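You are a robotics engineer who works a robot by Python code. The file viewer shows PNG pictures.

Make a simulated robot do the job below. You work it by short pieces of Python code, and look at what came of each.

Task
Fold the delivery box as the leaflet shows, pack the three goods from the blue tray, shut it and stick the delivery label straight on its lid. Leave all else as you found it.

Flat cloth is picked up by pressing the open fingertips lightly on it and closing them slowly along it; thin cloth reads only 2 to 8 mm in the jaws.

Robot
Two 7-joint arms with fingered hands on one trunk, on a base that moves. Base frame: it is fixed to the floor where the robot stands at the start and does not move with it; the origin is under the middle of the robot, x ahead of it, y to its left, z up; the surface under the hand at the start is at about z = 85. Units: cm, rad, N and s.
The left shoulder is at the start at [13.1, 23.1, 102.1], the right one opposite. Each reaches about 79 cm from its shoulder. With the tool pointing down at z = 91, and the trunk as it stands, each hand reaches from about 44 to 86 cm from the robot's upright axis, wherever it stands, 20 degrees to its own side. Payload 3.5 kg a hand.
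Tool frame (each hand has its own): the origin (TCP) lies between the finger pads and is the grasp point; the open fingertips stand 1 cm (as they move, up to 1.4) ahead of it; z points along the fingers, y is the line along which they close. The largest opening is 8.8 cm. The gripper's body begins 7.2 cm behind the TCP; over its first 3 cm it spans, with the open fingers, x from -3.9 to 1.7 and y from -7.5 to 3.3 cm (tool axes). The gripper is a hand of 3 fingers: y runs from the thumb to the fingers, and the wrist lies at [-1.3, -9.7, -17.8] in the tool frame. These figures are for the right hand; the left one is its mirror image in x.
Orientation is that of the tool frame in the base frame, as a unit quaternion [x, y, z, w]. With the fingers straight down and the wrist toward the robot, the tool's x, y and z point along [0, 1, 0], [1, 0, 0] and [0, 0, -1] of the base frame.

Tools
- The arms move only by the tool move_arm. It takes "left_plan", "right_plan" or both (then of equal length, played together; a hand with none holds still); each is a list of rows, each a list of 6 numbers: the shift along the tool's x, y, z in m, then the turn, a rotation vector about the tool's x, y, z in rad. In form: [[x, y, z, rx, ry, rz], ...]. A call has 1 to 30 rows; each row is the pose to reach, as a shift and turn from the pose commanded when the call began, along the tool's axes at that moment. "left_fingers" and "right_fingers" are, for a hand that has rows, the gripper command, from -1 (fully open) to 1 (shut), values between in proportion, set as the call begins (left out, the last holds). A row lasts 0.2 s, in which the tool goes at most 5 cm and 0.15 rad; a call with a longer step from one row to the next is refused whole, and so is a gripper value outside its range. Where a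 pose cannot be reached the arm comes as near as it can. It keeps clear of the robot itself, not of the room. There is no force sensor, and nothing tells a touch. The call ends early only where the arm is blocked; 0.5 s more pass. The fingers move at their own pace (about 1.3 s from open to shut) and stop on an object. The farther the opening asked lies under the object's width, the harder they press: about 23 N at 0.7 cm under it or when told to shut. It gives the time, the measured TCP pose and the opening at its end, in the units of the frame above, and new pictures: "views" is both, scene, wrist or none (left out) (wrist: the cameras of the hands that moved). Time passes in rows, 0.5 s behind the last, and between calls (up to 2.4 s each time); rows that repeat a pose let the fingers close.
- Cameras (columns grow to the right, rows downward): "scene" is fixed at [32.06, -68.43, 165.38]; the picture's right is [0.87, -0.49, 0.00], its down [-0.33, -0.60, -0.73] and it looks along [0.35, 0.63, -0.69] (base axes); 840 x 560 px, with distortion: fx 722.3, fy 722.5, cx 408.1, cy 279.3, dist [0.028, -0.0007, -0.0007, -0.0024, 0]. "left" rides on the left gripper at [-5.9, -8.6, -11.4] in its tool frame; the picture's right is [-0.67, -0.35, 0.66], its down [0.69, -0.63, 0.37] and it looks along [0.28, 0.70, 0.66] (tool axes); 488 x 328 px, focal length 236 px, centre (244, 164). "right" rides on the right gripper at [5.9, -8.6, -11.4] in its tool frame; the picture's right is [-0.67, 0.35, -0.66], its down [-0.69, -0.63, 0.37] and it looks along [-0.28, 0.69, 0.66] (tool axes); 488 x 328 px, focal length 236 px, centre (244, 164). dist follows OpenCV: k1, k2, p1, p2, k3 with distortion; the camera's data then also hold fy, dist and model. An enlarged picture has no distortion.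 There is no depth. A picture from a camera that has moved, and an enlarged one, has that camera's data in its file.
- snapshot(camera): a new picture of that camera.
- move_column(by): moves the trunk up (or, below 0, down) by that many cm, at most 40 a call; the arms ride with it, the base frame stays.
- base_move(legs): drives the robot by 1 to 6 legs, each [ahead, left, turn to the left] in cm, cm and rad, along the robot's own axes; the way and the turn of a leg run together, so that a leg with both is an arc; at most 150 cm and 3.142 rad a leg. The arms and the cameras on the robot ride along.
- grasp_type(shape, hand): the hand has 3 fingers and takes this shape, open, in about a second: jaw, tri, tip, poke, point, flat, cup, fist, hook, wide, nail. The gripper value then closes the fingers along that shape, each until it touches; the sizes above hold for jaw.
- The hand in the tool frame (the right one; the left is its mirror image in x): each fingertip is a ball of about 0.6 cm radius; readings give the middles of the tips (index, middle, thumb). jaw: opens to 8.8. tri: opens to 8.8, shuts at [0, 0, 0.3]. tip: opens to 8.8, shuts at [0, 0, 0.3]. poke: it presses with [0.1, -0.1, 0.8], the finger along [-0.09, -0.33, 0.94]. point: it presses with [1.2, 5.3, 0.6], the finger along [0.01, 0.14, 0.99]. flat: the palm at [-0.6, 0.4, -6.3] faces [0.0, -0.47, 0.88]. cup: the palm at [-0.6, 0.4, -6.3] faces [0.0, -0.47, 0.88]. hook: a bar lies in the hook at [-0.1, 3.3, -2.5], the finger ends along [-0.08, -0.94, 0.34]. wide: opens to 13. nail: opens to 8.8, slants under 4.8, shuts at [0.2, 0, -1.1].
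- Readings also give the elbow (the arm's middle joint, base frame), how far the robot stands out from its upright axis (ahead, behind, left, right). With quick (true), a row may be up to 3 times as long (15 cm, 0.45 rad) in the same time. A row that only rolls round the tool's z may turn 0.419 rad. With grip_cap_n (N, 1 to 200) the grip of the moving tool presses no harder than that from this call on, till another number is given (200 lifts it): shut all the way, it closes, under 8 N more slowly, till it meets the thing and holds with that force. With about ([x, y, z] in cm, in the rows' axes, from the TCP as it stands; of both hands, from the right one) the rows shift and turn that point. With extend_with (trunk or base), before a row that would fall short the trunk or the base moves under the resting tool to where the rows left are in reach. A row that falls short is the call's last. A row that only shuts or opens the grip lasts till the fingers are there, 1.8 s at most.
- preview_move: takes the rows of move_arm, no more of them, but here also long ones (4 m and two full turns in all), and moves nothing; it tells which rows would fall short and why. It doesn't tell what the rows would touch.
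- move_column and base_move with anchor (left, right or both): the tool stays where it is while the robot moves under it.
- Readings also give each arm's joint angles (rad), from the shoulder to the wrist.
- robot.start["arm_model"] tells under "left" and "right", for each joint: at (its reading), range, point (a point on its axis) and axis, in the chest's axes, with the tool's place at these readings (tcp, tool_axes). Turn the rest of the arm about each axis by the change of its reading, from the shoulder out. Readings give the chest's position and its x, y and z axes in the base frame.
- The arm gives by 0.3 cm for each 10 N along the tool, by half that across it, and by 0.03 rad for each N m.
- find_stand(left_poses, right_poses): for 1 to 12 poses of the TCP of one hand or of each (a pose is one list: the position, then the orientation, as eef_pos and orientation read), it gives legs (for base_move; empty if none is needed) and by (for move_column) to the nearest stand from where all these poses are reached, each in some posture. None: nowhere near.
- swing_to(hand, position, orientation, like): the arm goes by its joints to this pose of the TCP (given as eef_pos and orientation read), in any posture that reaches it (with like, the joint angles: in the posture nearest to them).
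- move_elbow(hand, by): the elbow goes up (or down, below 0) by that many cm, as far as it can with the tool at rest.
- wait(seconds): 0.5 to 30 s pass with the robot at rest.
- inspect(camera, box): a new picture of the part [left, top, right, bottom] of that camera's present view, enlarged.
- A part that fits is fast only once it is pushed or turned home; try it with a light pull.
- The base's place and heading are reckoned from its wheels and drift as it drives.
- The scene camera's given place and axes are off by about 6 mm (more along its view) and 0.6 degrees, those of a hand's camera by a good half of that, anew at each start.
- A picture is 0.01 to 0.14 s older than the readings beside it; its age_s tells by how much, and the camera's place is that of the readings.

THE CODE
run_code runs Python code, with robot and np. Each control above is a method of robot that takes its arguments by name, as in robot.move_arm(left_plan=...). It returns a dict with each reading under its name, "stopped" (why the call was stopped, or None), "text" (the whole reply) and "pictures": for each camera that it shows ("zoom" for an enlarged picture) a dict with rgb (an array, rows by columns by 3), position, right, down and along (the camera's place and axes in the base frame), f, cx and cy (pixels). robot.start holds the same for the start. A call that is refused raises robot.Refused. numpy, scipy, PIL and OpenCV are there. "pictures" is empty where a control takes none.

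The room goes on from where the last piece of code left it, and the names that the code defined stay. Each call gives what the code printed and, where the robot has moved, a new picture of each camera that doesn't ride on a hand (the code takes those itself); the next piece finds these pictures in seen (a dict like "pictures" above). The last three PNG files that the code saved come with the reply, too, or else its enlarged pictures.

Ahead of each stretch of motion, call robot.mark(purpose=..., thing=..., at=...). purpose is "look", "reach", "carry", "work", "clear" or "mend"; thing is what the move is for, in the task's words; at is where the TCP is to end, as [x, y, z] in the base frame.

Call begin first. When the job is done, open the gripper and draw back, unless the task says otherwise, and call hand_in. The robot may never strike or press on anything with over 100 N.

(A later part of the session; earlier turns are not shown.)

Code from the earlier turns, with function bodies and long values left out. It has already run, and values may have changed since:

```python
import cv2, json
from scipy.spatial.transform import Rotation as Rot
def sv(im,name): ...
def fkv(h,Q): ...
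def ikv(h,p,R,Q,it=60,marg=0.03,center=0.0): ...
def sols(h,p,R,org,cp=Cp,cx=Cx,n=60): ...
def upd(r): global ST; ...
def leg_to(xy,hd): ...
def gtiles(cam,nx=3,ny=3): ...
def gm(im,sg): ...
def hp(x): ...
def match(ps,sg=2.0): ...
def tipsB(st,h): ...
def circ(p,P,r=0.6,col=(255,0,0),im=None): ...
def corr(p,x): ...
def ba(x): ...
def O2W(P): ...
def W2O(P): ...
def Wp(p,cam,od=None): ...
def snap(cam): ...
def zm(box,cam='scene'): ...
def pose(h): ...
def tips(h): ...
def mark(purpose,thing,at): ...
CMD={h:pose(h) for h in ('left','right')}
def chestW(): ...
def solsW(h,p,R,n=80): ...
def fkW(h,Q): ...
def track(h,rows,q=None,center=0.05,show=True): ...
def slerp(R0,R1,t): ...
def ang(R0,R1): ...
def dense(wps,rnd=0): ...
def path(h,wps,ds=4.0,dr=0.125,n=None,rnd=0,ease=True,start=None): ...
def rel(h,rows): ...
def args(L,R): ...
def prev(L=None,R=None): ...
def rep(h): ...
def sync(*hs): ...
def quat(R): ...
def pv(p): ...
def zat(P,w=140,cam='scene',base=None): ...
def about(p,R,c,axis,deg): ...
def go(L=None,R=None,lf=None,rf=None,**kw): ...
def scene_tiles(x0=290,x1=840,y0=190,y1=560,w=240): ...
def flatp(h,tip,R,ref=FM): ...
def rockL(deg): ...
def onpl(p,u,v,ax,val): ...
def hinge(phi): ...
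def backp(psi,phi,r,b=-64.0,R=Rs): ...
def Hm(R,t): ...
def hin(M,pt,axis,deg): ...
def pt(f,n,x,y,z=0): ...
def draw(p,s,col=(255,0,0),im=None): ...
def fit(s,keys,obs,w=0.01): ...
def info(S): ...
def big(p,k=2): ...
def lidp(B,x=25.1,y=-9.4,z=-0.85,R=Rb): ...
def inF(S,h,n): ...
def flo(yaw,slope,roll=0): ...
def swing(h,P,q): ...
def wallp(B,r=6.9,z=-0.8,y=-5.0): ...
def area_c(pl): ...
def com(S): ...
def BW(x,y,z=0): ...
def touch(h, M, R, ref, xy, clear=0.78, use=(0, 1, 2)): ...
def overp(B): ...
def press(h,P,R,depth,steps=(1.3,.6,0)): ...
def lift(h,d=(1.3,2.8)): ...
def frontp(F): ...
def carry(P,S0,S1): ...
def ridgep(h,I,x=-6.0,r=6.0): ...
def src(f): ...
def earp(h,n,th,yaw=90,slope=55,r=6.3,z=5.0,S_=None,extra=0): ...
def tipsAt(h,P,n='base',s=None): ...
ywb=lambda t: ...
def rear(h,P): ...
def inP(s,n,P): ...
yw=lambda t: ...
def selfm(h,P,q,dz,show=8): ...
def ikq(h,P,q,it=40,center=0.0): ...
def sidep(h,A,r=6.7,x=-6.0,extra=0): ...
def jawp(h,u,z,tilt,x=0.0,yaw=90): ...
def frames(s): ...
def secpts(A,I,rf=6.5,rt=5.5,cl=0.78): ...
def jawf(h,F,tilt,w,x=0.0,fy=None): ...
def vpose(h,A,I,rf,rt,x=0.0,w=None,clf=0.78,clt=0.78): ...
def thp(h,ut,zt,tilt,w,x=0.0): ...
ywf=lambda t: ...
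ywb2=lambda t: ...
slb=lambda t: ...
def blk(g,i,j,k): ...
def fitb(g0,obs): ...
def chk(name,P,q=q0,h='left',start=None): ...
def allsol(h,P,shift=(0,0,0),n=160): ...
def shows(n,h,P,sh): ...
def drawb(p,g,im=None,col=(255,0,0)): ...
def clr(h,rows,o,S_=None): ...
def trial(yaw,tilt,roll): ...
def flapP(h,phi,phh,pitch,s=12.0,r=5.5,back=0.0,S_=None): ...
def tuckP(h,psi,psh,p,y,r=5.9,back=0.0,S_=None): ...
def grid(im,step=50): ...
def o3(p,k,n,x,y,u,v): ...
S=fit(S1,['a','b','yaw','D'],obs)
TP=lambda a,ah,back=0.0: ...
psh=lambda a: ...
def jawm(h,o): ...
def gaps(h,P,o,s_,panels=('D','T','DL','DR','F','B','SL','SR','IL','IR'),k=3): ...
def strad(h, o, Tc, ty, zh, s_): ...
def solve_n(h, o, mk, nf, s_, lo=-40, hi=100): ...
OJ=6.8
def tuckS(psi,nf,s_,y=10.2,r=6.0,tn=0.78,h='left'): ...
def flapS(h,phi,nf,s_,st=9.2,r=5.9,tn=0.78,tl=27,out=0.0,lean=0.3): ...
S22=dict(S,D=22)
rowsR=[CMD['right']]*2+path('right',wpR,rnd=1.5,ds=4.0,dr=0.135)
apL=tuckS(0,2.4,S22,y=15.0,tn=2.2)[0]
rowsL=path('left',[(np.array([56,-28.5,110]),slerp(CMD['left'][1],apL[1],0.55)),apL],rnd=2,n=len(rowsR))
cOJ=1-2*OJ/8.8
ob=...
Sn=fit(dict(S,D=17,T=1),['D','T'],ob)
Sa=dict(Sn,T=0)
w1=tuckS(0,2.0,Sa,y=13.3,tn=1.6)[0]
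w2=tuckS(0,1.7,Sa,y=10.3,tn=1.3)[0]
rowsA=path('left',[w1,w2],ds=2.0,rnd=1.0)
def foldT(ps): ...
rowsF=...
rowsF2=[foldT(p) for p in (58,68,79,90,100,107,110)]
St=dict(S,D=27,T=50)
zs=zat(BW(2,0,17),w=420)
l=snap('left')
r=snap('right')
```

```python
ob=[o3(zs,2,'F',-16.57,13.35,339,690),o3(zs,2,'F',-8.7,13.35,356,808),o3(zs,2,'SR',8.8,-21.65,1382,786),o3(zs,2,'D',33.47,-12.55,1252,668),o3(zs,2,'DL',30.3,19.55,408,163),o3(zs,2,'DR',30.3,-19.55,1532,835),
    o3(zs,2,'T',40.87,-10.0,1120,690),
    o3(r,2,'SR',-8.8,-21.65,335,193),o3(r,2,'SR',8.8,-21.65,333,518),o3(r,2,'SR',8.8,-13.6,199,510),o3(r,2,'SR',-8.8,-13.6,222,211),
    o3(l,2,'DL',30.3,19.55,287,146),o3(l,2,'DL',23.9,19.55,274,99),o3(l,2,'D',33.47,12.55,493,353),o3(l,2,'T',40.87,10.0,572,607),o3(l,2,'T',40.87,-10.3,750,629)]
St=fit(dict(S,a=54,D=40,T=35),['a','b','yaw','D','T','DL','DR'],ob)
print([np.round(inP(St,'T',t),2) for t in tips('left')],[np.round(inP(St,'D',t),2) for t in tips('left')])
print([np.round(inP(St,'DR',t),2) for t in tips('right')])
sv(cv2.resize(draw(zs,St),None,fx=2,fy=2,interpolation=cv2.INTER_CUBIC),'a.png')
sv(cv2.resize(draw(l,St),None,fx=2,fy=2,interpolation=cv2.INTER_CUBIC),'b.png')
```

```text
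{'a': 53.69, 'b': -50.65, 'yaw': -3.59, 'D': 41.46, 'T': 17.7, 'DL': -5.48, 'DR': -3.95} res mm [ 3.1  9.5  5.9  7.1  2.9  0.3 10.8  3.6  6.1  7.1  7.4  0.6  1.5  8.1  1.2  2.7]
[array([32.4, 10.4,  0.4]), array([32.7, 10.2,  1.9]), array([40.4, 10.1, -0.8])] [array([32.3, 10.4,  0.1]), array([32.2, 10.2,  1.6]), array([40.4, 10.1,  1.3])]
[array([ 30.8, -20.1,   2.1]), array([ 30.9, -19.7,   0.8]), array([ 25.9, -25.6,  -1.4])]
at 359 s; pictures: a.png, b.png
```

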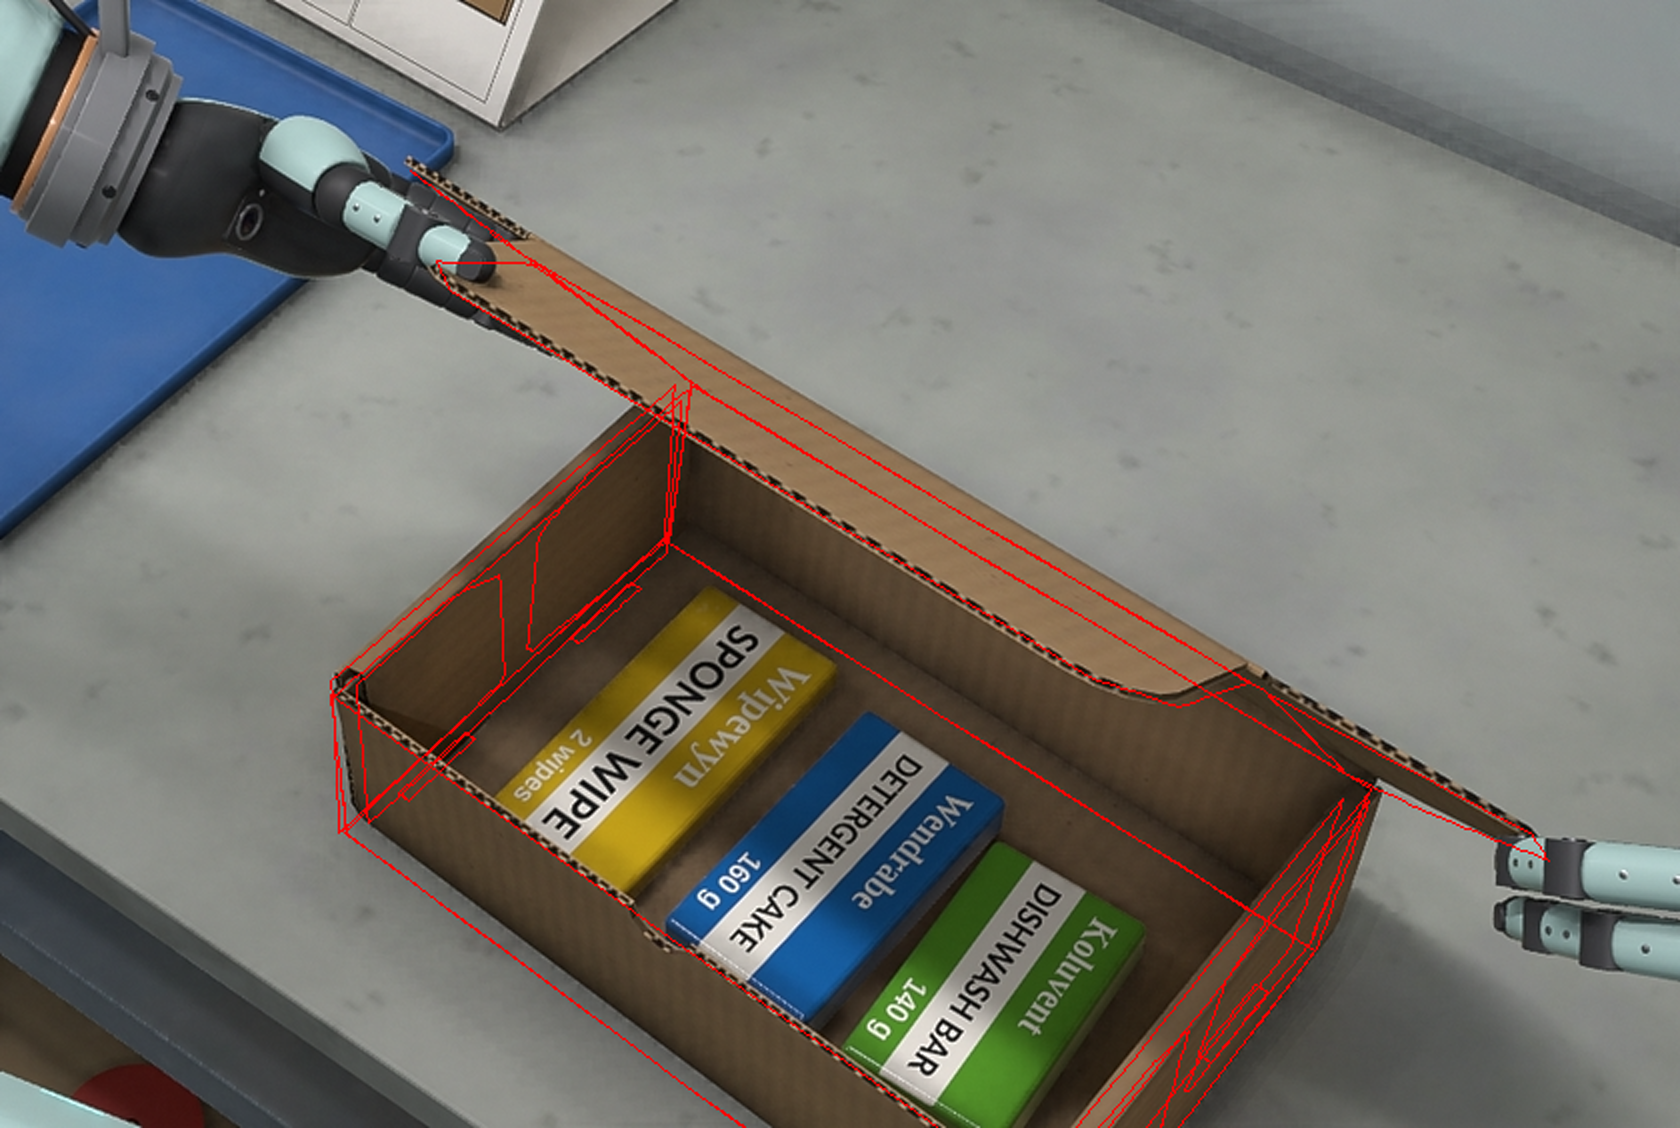

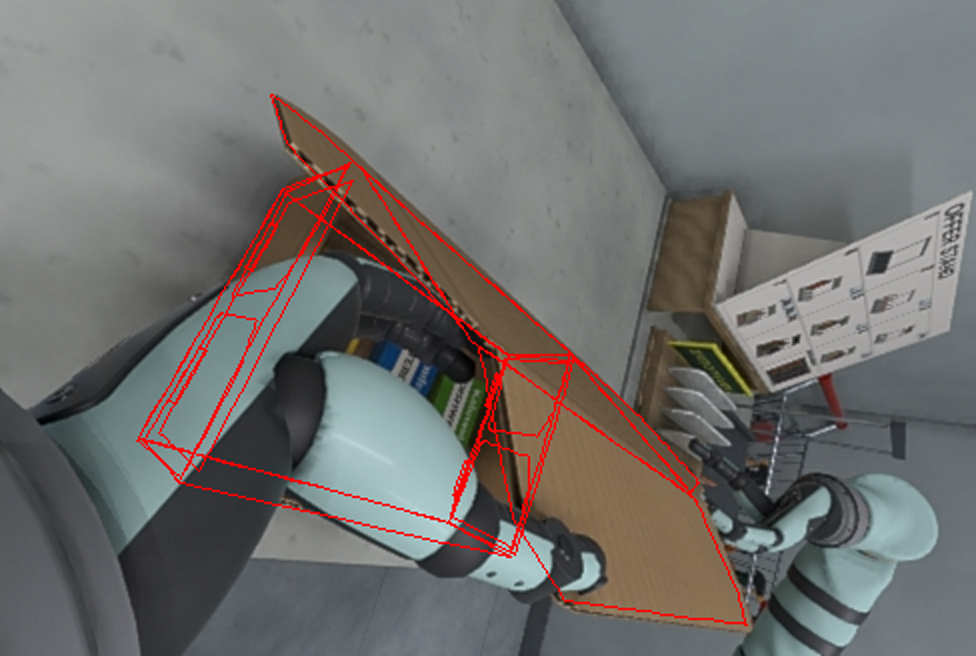

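```python
St=fit(dict(St),['a','b','z','yaw','pitch','roll','B','D','T','DL','DR'],ob)
print([np.round(inP(St,'T',t),2) for t in tips('left')],[np.round(inP(St,'D',t),2) for t in tips('left')])
print([np.round(inP(St,'DR',t),2) for t in tips('right')])
f=frames(St); print([np.round(pt(f,'base',x,y),2) for x in (-8.7,8.7) for y in (13.6,-13.6)])
sv(cv2.resize(draw(zs,St),None,fx=2,fy=2,interpolation=cv2.INTER_CUBIC),'a.png')
sv(cv2.resize(draw(l,St),None,fx=2,fy=2,interpolation=cv2.INTER_CUBIC),'b.png')
sv(cv2.resize(draw(r,St),None,fx=2,fy=2,interpolation=cv2.INTER_CUBIC),'c.png')
```

```text
{'a': 53.94, 'b': -50.66, 'z': 85.76, 'yaw': -3.98, 'pitch': 1.64, 'roll': 0.22, 'B': 82.63, 'D': 42.8, 'T': 22.75, 'DL': 0.6, 'DR': 0.18} res mm [ 2.5  4.4  1.7  6.1  1.3  0.7 11.2  4.6  1.   3.1  4.1  1.2  1.1  5.7  1.4  1.8]
[array([32.3, 10.4,  1.3]), array([32.7, 10.3,  2.7]), array([40.2, 10.2, -0.7])] [array([31.8, 10.4,  0.8]), array([31.7, 10.3,  2.2]), array([39.9, 10.2,  1.9])]
[array([ 30.3, -20.2,   2. ]), array([ 30.4, -19.6,   0.7]), array([ 25.4, -25.4,  -1.8])]
[array([ 46.2 , -36.48,  85.56]), array([ 44.32, -63.62,  85.46]), array([ 63.55, -37.69,  86.06]), array([ 61.67, -64.83,  85.96])]
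at 359 s; pictures: a.png, b.png, c.png
```

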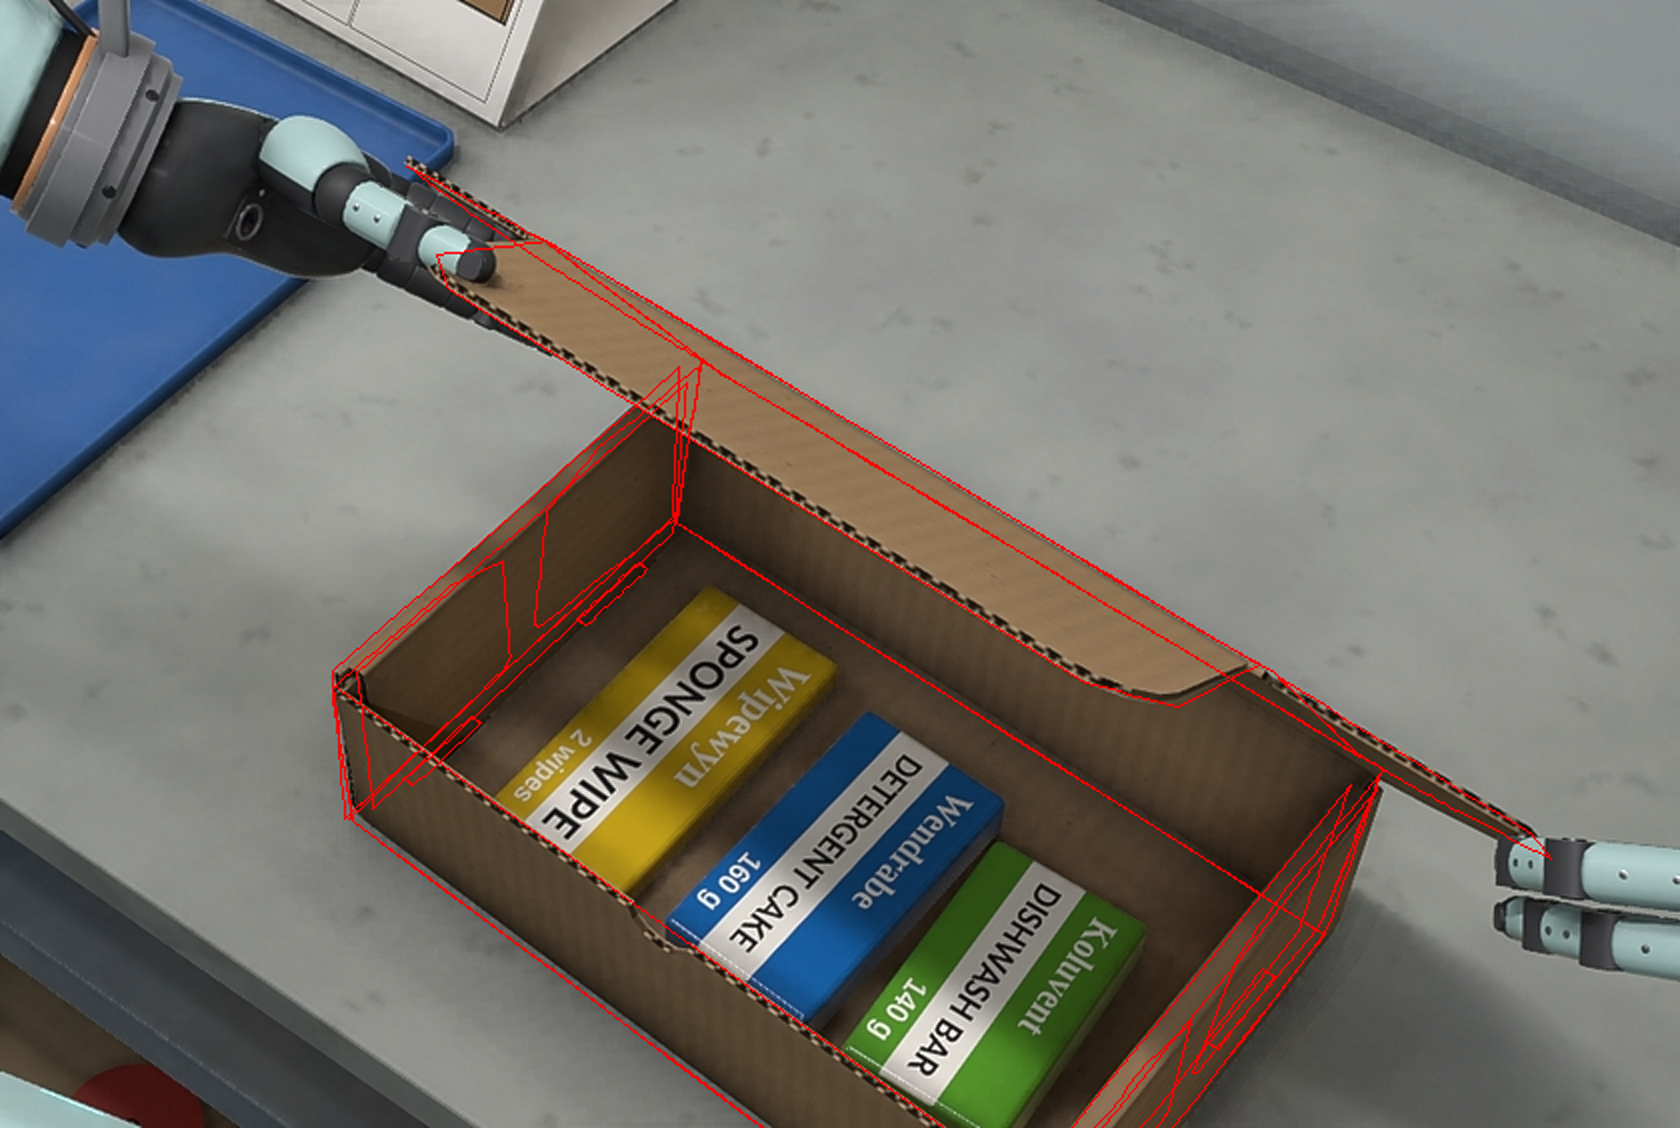

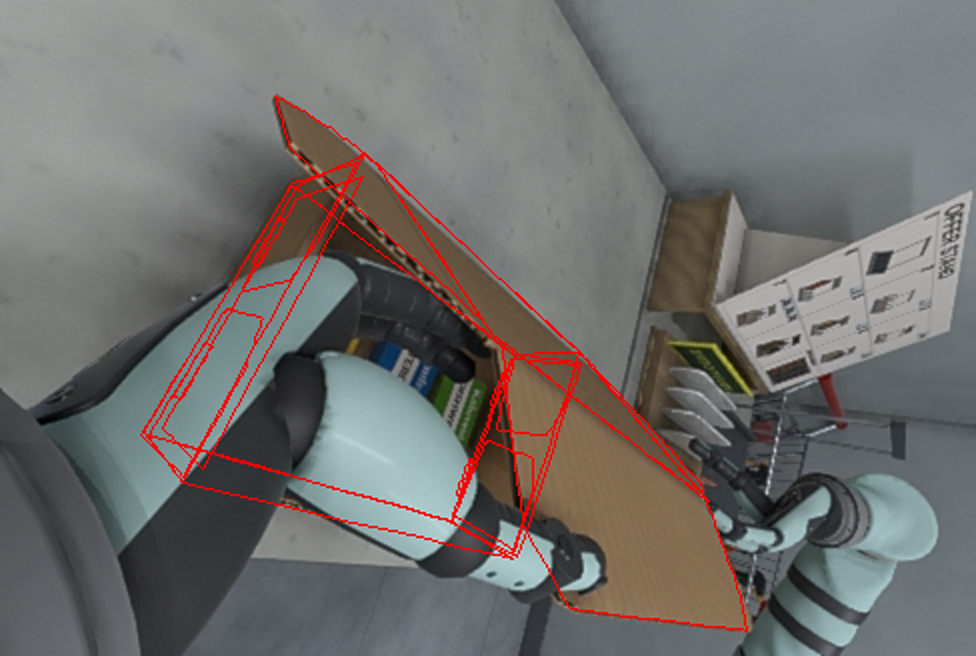

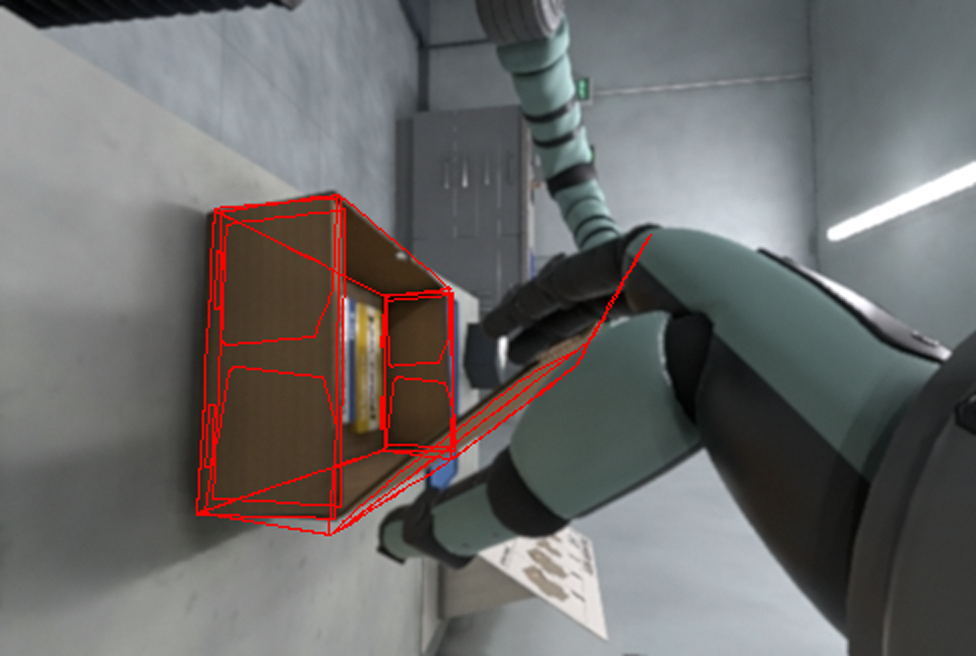

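```python
zr=zm([60,80,330,270],'right'); sv(cv2.resize(zr['rgb'],None,fx=3,fy=3,interpolation=cv2.INTER_CUBIC),'a.png')
z1=zm([340,330,480,450],'scene'); sv(z1['rgb'],'b.png')
z2=zm([500,350,680,540],'scene'); sv(cv2.resize(z2['rgb'],None,fx=2,fy=2,interpolation=cv2.INTER_CUBIC),'c.png')
```

```text
at 359 s; pictures: a.png, b.png, c.png
```

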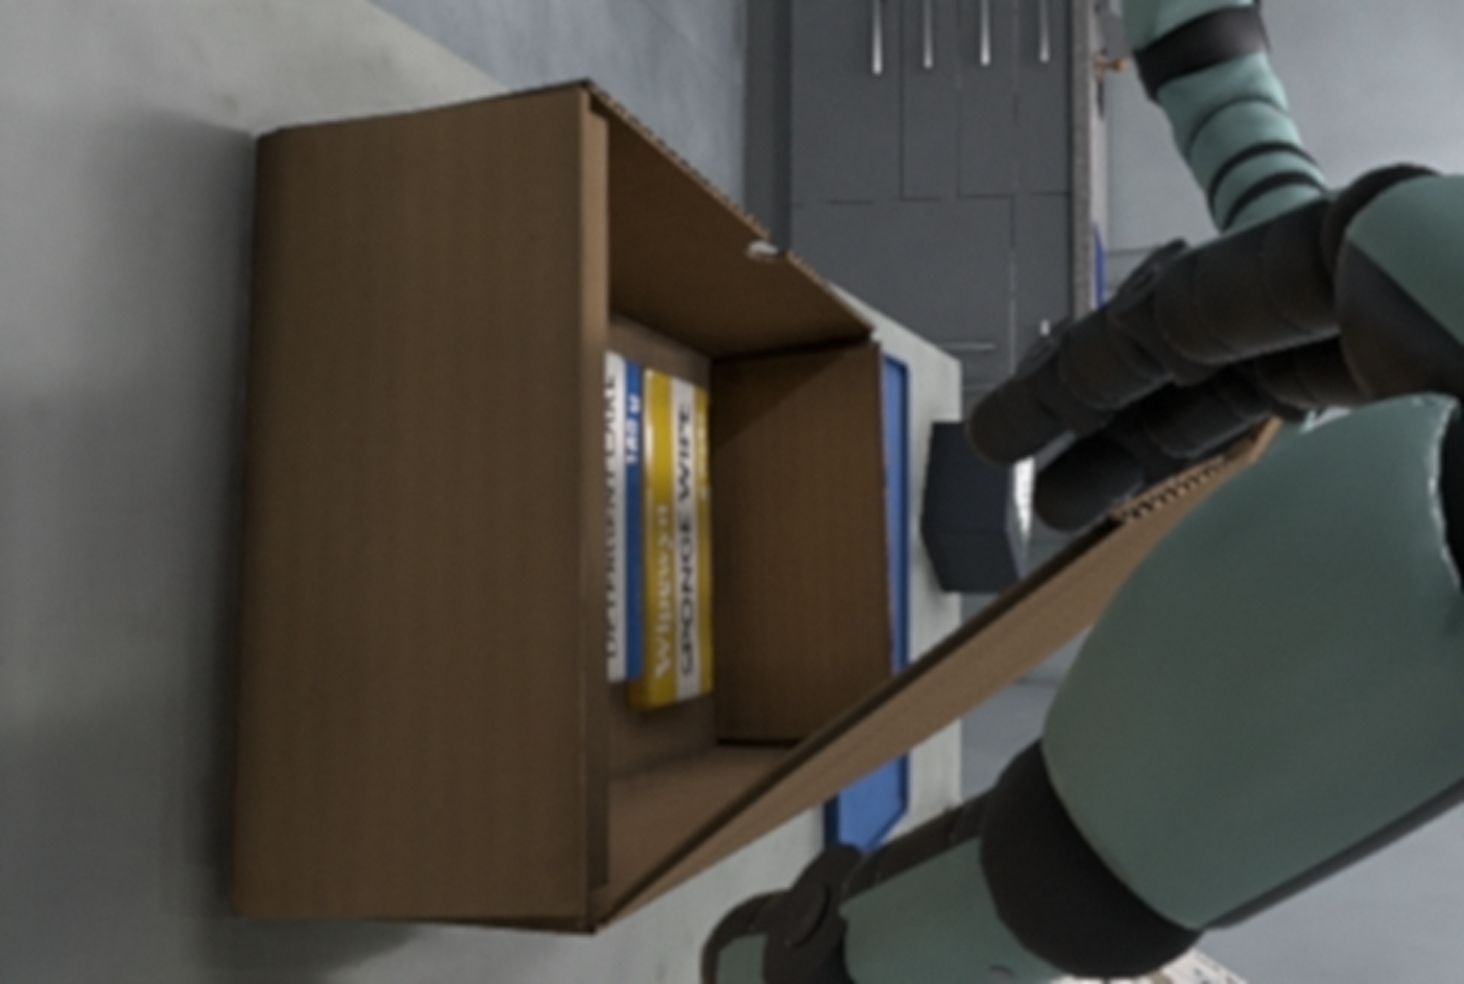

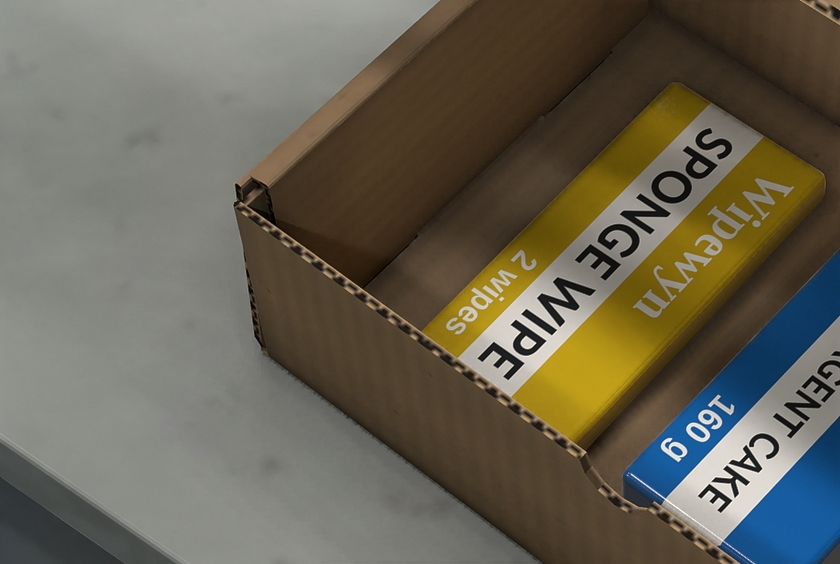

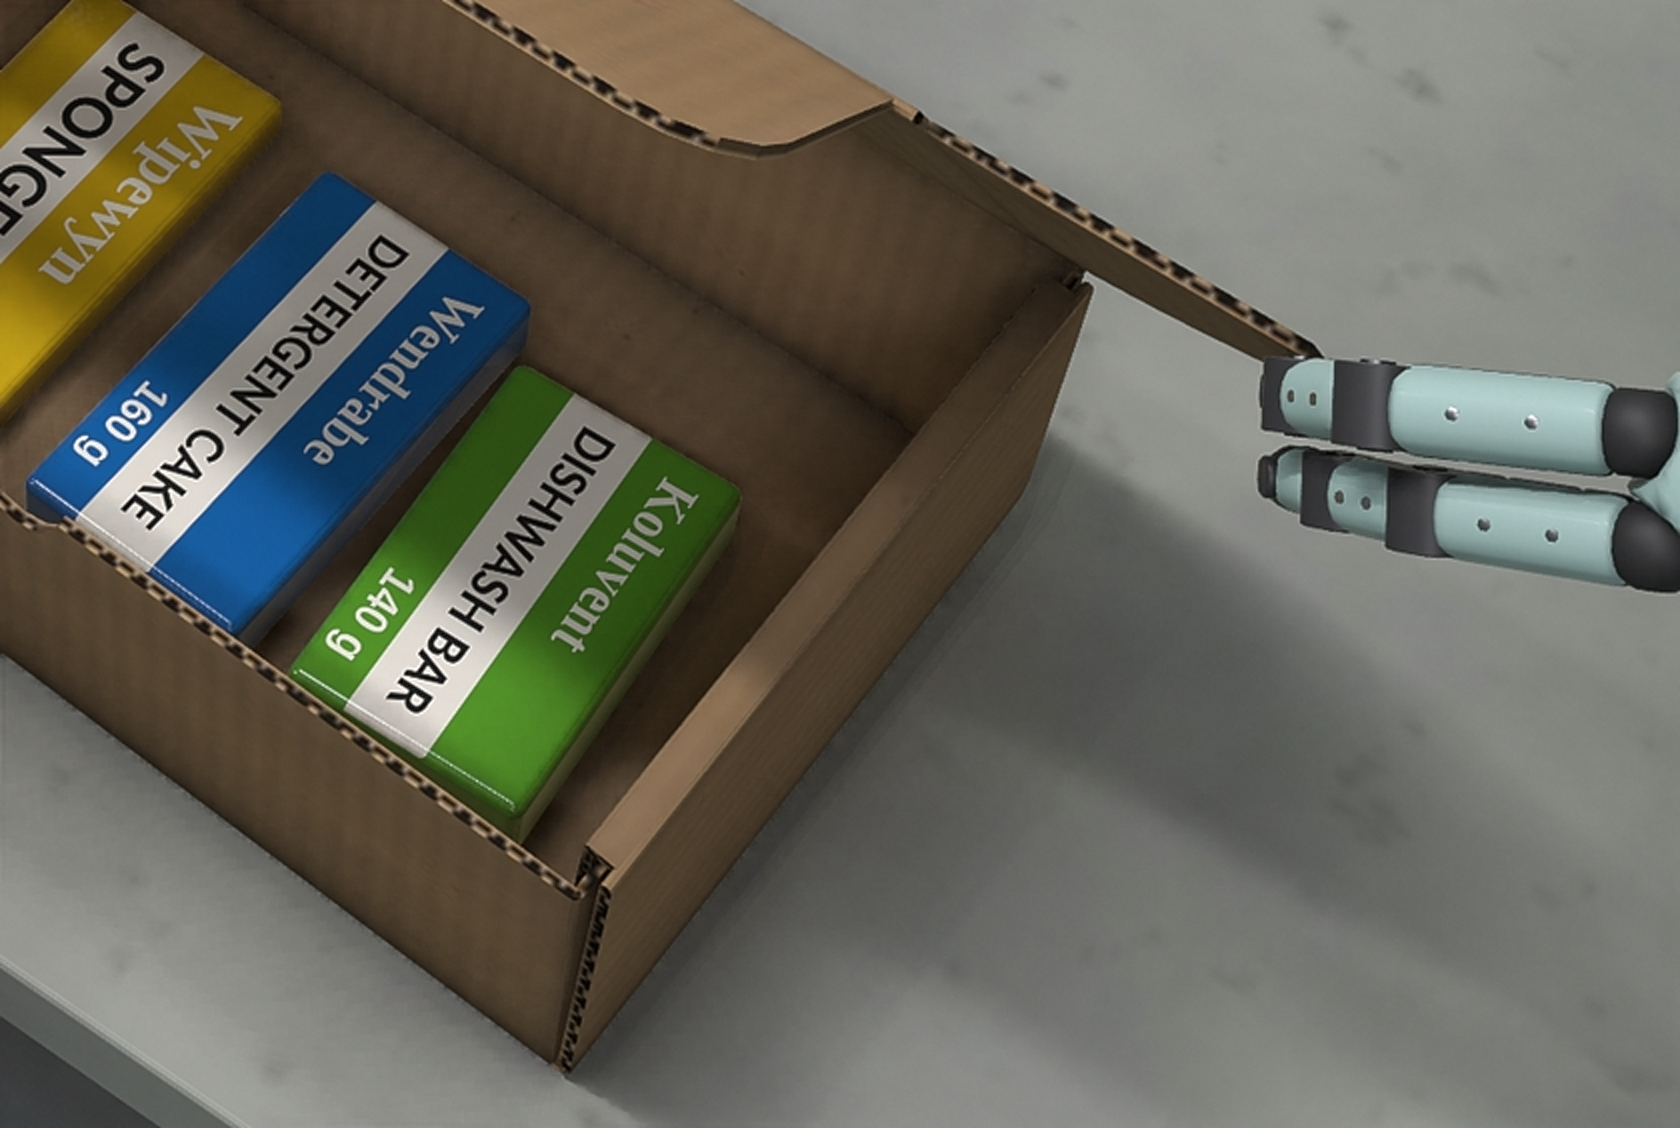

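```python
obb=[o3(zr,3,'SR',-8.8,-21.65,585,90),o3(zr,3,'SR',8.8,-21.65,588,918),o3(zr,3,'SR',-8.8,-13.6,260,140),o3(zr,3,'SR',8.8,-13.6,237,912),o3(zr,3,'base',-8.7,12.75,712,358),o3(zr,3,'base',8.7,12.75,718,743),o3(zr,3,'IL',-8.6,22.3,880,343),
     (z1,'SL',-8.8,21.65,237,185),(z1,'SL',-8.8,13.6,262,350),(z1,'base',8.7,12.75,650,10),
     o3(z2,2,'SR',-8.8,-21.65,610,878),o3(z2,2,'SR',8.8,-21.65,1091,286),o3(z2,2,'SR',-8.8,-13.6,570,1072),o3(z2,2,'SR',8.8,-13.6,1033,472)]
Sb=fit(dict(St,pitch=0,roll=0,z=85.17,B=86),['a','b','z','yaw','pitch','roll'],obb)
f=frames(Sb); print([np.round(pt(f,'base',x,y),2) for x in (-8.7,8.7) for y in (13.6,-13.6)])
obl=[ob[i] for i in (3,4,5,11,12,13,14,15)]+[o3(zr,3,'B',16.57,-13.35,596,925),o3(z2,2,'T',33.47,-12.1,890,103),o3(zr,3,'DR',30.3,-19.55,1112,515)]
St=fit(dict(Sb),['B','D','T','DL','DR'],obl)
print([np.round(inP(St,'T',t),2) for t in tips('left')],[np.round(inP(St,'D',t),2) for t in tips('left')])
print([np.round(inP(St,'DR',t),2) for t in tips('right')])
sv(cv2.resize(draw(zs,St),None,fx=2,fy=2,interpolation=cv2.INTER_CUBIC),'a.png')
sv(cv2.resize(draw(zr,St),None,fx=2,fy=2,interpolation=cv2.INTER_CUBIC),'c.png')
```

```text
{'a': 54.15, 'b': -50.74, 'z': 85.78, 'yaw': -3.83, 'pitch': 3.25, 'roll': 0.65} res mm [2.  3.1 0.8 4.7 1.7 6.7 3.3 1.1 2.6 2.1 3.3 0.7 2.7 5.2]
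[array([ 46.38, -36.59,  85.44]), array([ 44.59, -63.73,  85.14]), array([ 63.72, -37.75,  86.43]), array([ 61.92, -64.88,  86.12])]
{'B': 86.11, 'D': 37.09, 'T': 26.03, 'DL': -0.34, 'DR': 0.95} res mm [7.4 1.4 2.9 5.3 3.2 4.  8.1 6.7 5.4 4.6 2.2]
[array([31.8, 10.7,  1.7]), array([32.3, 10.5,  3. ]), array([39.6, 10.5, -0.8])] [array([31.2, 10.7,  0.7]), array([31.1, 10.5,  2.2]), array([39.3, 10.5,  2. ])]
[array([ 29.9, -20. ,   1.8]), array([ 30.1, -19.4,   0.5]), array([ 25.1, -25.2,  -2.1])]
at 359 s; pictures: a.png, c.png
```

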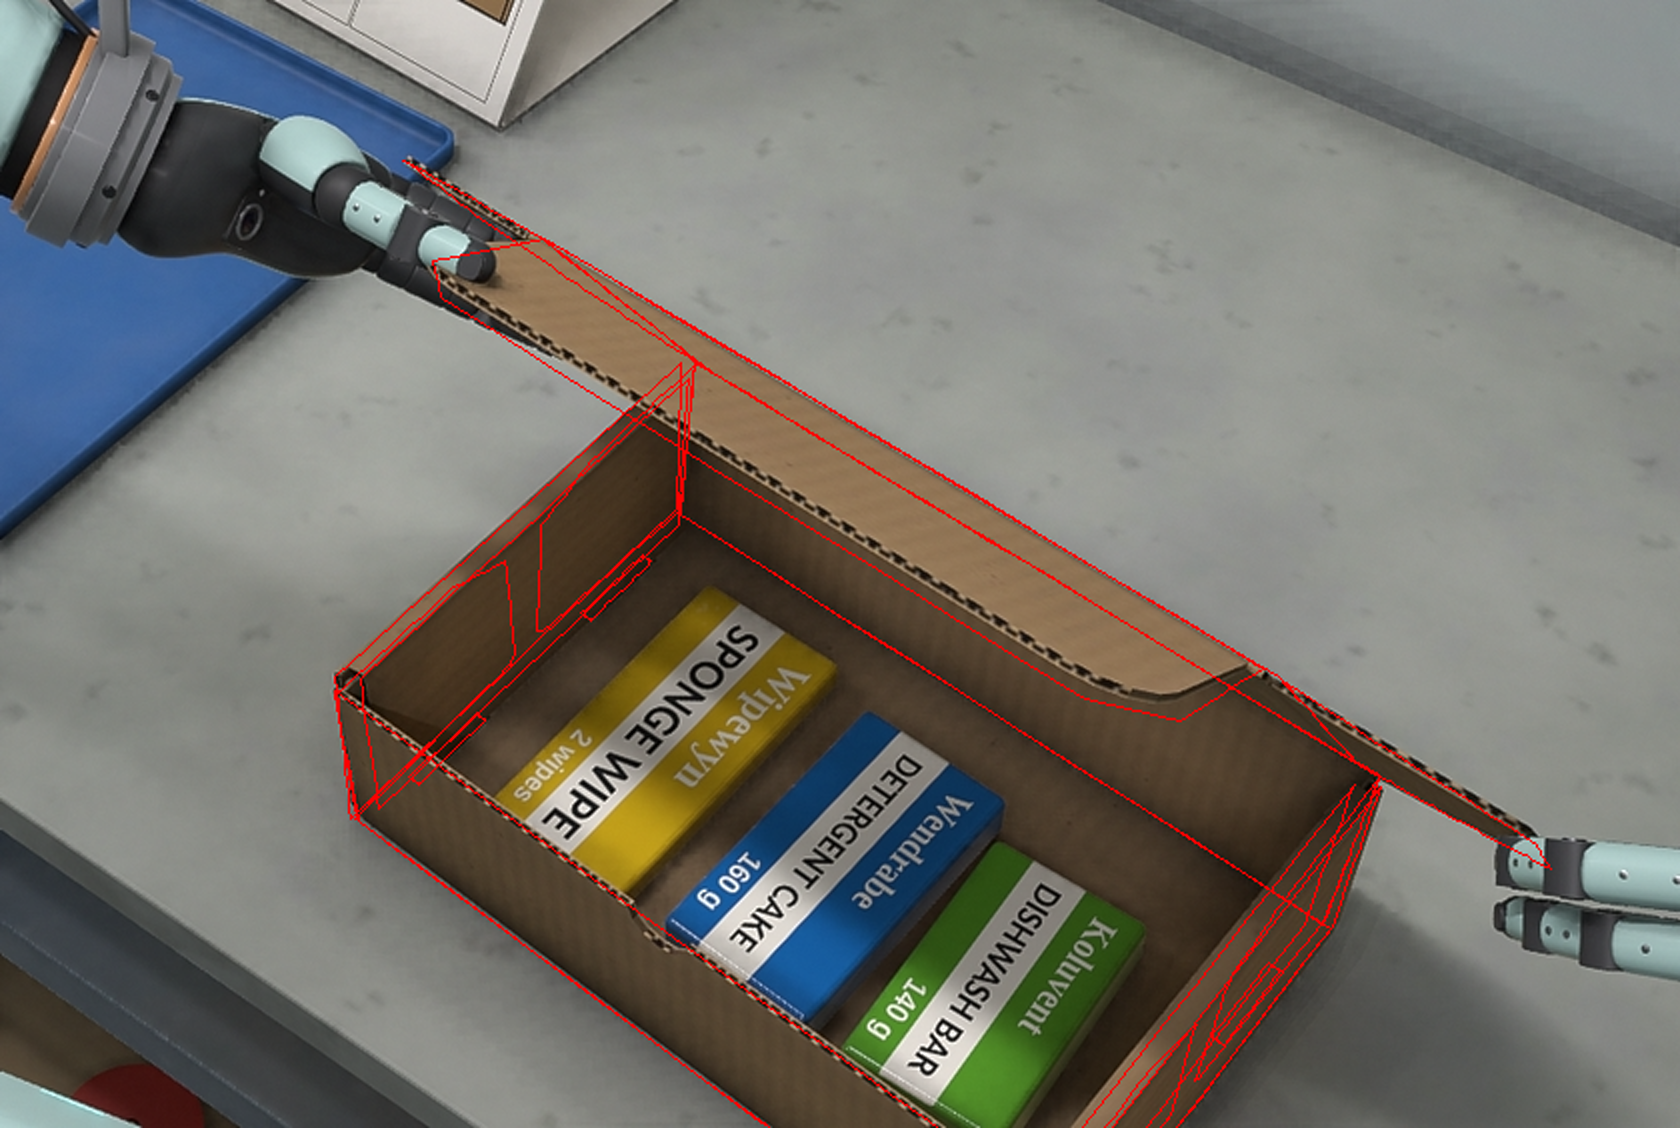

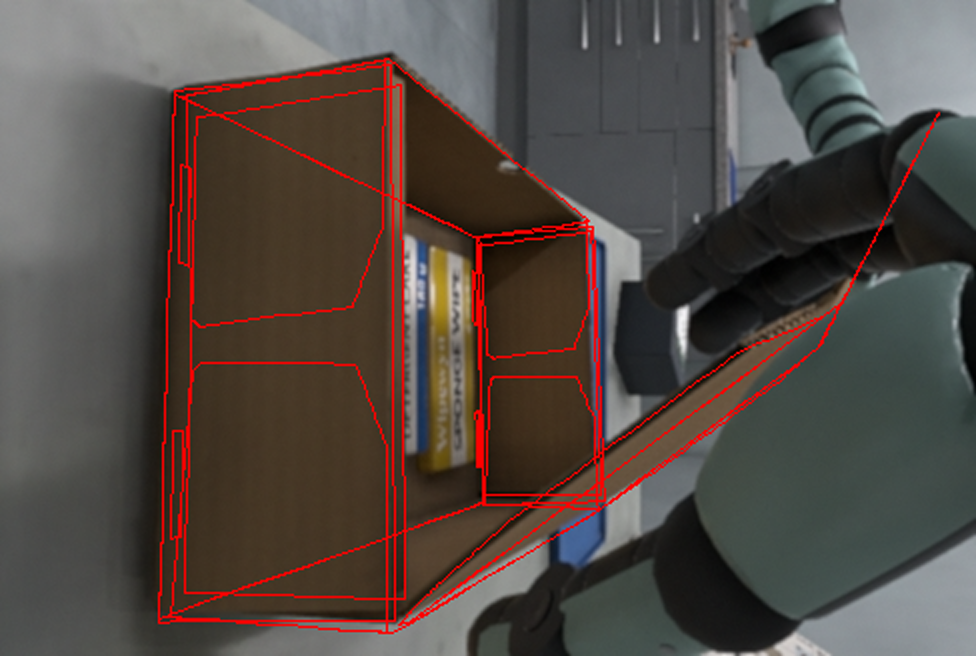

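```python
S=dict(S,a=54.15,b=-50.7,yaw=-3.8,B=86)
def tS(ps,D_,nf,r=6.2,y=10.5): return tuckS(ps,nf,dict(S,D=D_),y=y,r=r)[0]
for ps,D_ in ((24,38),(28,38),(28,40),(35,38),(45,37),(55,36)):
    P=tS(ps,D_,0.68); print(ps,D_,np.round(P[0]-CMD['left'][0],2),np.round(np.degrees(Rot.from_matrix(P[1]@CMD['left'][1].T).as_rotvec()),1))
ph1=[tS(33,38.5,0.68,6.15),tS(42,38,0.72),tS(51,37,0.76,6.3),tS(55,36.5,0.8,6.3)]
ph2=[tS(47,33,0.9,6.3),tS(41,28,0.95,6.3),tS(39,22,0.9,6.3),tS(40,17,0.85,6.3)]
ph3=[tS(47,13.5,0.8,6.3),tS(58,12,0.85,6.2),tS(70,11,0.95,6.2),tS(82,11,1.05,6.2),tS(94,11,1.2,6.2),tS(105,11,1.3,6.2),tS(112,11,1.4,6.2),tS(115,11,1.4,6.2)]
o=track('left',ph1+ph2+ph3,show=1)
prev(L=ph1+ph2+ph3)
```

```text
24 38 [ 1.08  0.08 -0.47] [-0.   3.9 -2.2]
28 38 [ 0.98  0.09 -0.69] [-0.1  0.9 -2.3]
28 40 [ 0.47  0.12 -1.11] [-0.2 -1.1 -2.3]
35 38 [ 0.83  0.1  -1.09] [-0.3 -4.2 -2.3]
45 37 [ 0.96  0.09 -1.51] [ -0.5 -10.2  -2.4]
55 36 [ 1.17  0.08 -1.99] [ -0.6 -15.5  -2.5]
0 [ 1.7   1.44 -1.04  1.79 -1.04  0.75 -1.62] err 0.00 elbow [ 22.  -4. 107.] wrist [ 44. -22. 112.]
1 [ 1.64  1.45 -1.01  1.83 -1.03  0.65 -1.67] err 0.00 elbow [ 22.  -4. 106.] wrist [ 44. -22. 111.]
2 [ 1.59  1.45 -0.97  1.85 -1.02  0.58 -1.73] err 0.00 elbow [ 22.  -3. 105.] wrist [ 44. -22. 110.]
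3 [ 1.57  1.44 -0.95  1.85 -1.02  0.55 -1.76] err 0.00 elbow [ 22.  -3. 105.] wrist [ 44. -22. 109.]
4 [ 1.68  1.41 -1.01  1.76 -1.05  0.73 -1.66] err 0.00 elbow [ 23.  -4. 106.] wrist [ 45. -22. 112.]
5 [ 1.78  1.35 -1.06  1.62 -1.07  0.93 -1.62] err 0.00 elbow [ 25.  -6. 107.] wrist [ 47. -22. 115.]
6 [ 1.86  1.28 -1.09  1.46 -1.09  1.11 -1.62] err 0.00 elbow [ 26.  -8. 108.] wrist [ 50. -22. 117.]
7 [ 1.91  1.21 -1.12  1.33 -1.1   1.22 -1.64] err 0.00 elbow [ 28.  -9. 109.] wrist [ 52. -22. 118.]
8 [ 1.9   1.19 -1.11  1.3  -1.11  1.22 -1.68] err 0.00 elbow [ 28. -10. 108.] wrist [ 53. -22. 117.]
9 [ 1.86  1.2  -1.08  1.34 -1.11  1.14 -1.7 ] err 0.00 elbow [ 28.  -9. 107.] wrist [ 52. -22. 116.]
10 [ 1.81  1.21 -1.05  1.38 -1.11  1.06 -1.73] err 0.00 elbow [ 28.  -9. 107.] wrist [ 52. -22. 115.]
11 [ 1.76  1.22 -1.03  1.43 -1.11  0.99 -1.76] err 0.00 elbow [ 27.  -8. 106.] wrist [ 51. -22. 113.]
12 [ 1.72  1.23 -1.02  1.45 -1.1   0.95 -1.76] err 0.00 elbow [ 27.  -8. 105.] wrist [ 51. -22. 112.]
13 [ 1.7   1.22 -1.02  1.45 -1.1   0.95 -1.76] err 0.00 elbow [ 27.  -8. 104.] wrist [ 52. -22. 111.]
14 [ 1.7   1.21 -1.03  1.44 -1.11  0.97 -1.75] err 0.00 elbow [ 28.  -8. 104.] wrist [ 52. -22. 110.]
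15 [ 1.7   1.21 -1.03  1.43 -1.11  0.98 -1.75] err 0.00 elbow [ 28.  -8. 104.] wrist [ 52. -22. 110.]
every row is in reach
left fingertips at the last pose, as now bent (base frame): [[73.0, -12.9, 101.2], [72.0, -13.4, 100.3], [67.9, -14.7, 107.2]]
at 359 s; pictures: scene
```

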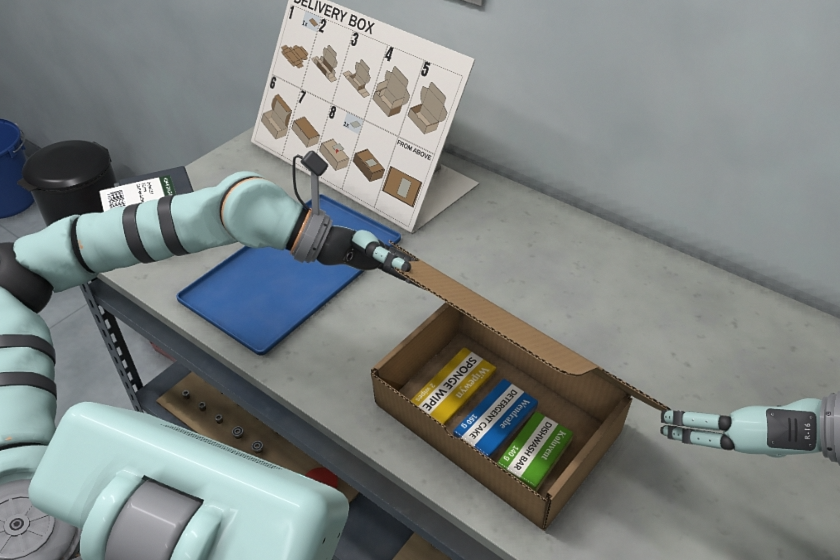

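```python
go(L=ph1)
St=dict(S,D=36.5,T=55)
def three(St,c=None):
    global zs,l,r
    zs=zat(BW(2,0,14) if c is None else c,w=420); sv(cv2.resize(draw(zs,St),None,fx=2,fy=2,interpolation=cv2.INTER_CUBIC),'a.png')
    l=snap('left'); sv(cv2.resize(draw(l,St),None,fx=2,fy=2,interpolation=cv2.INTER_CUBIC),'b.png')
    r=snap('right'); sv(cv2.resize(draw(r,St),None,fx=2,fy=2,interpolation=cv2.INTER_CUBIC),'c.png')
three(St)
```

```text
left tcp [ 52.28 -39.74 106.14] off [ 0.11  0.05 -0.06] rot [0.1 0.8 0.1] w 6.58 q [ 1.59  1.46 -0.97  1.86 -1.02  0.56 -1.74] elbow [ 22.  -3. 105.]
   tips [[55.85, -40.22, 104.5], [55.08, -40.26, 103.18], [48.89, -39.71, 108.35]] tool [[-0.54, 3.91, 0.29], [0.99, 3.98, 0.27], [-0.02, -4.04, 0.19]]
at 360 s; pictures: scene, a.png, b.png, c.png
```

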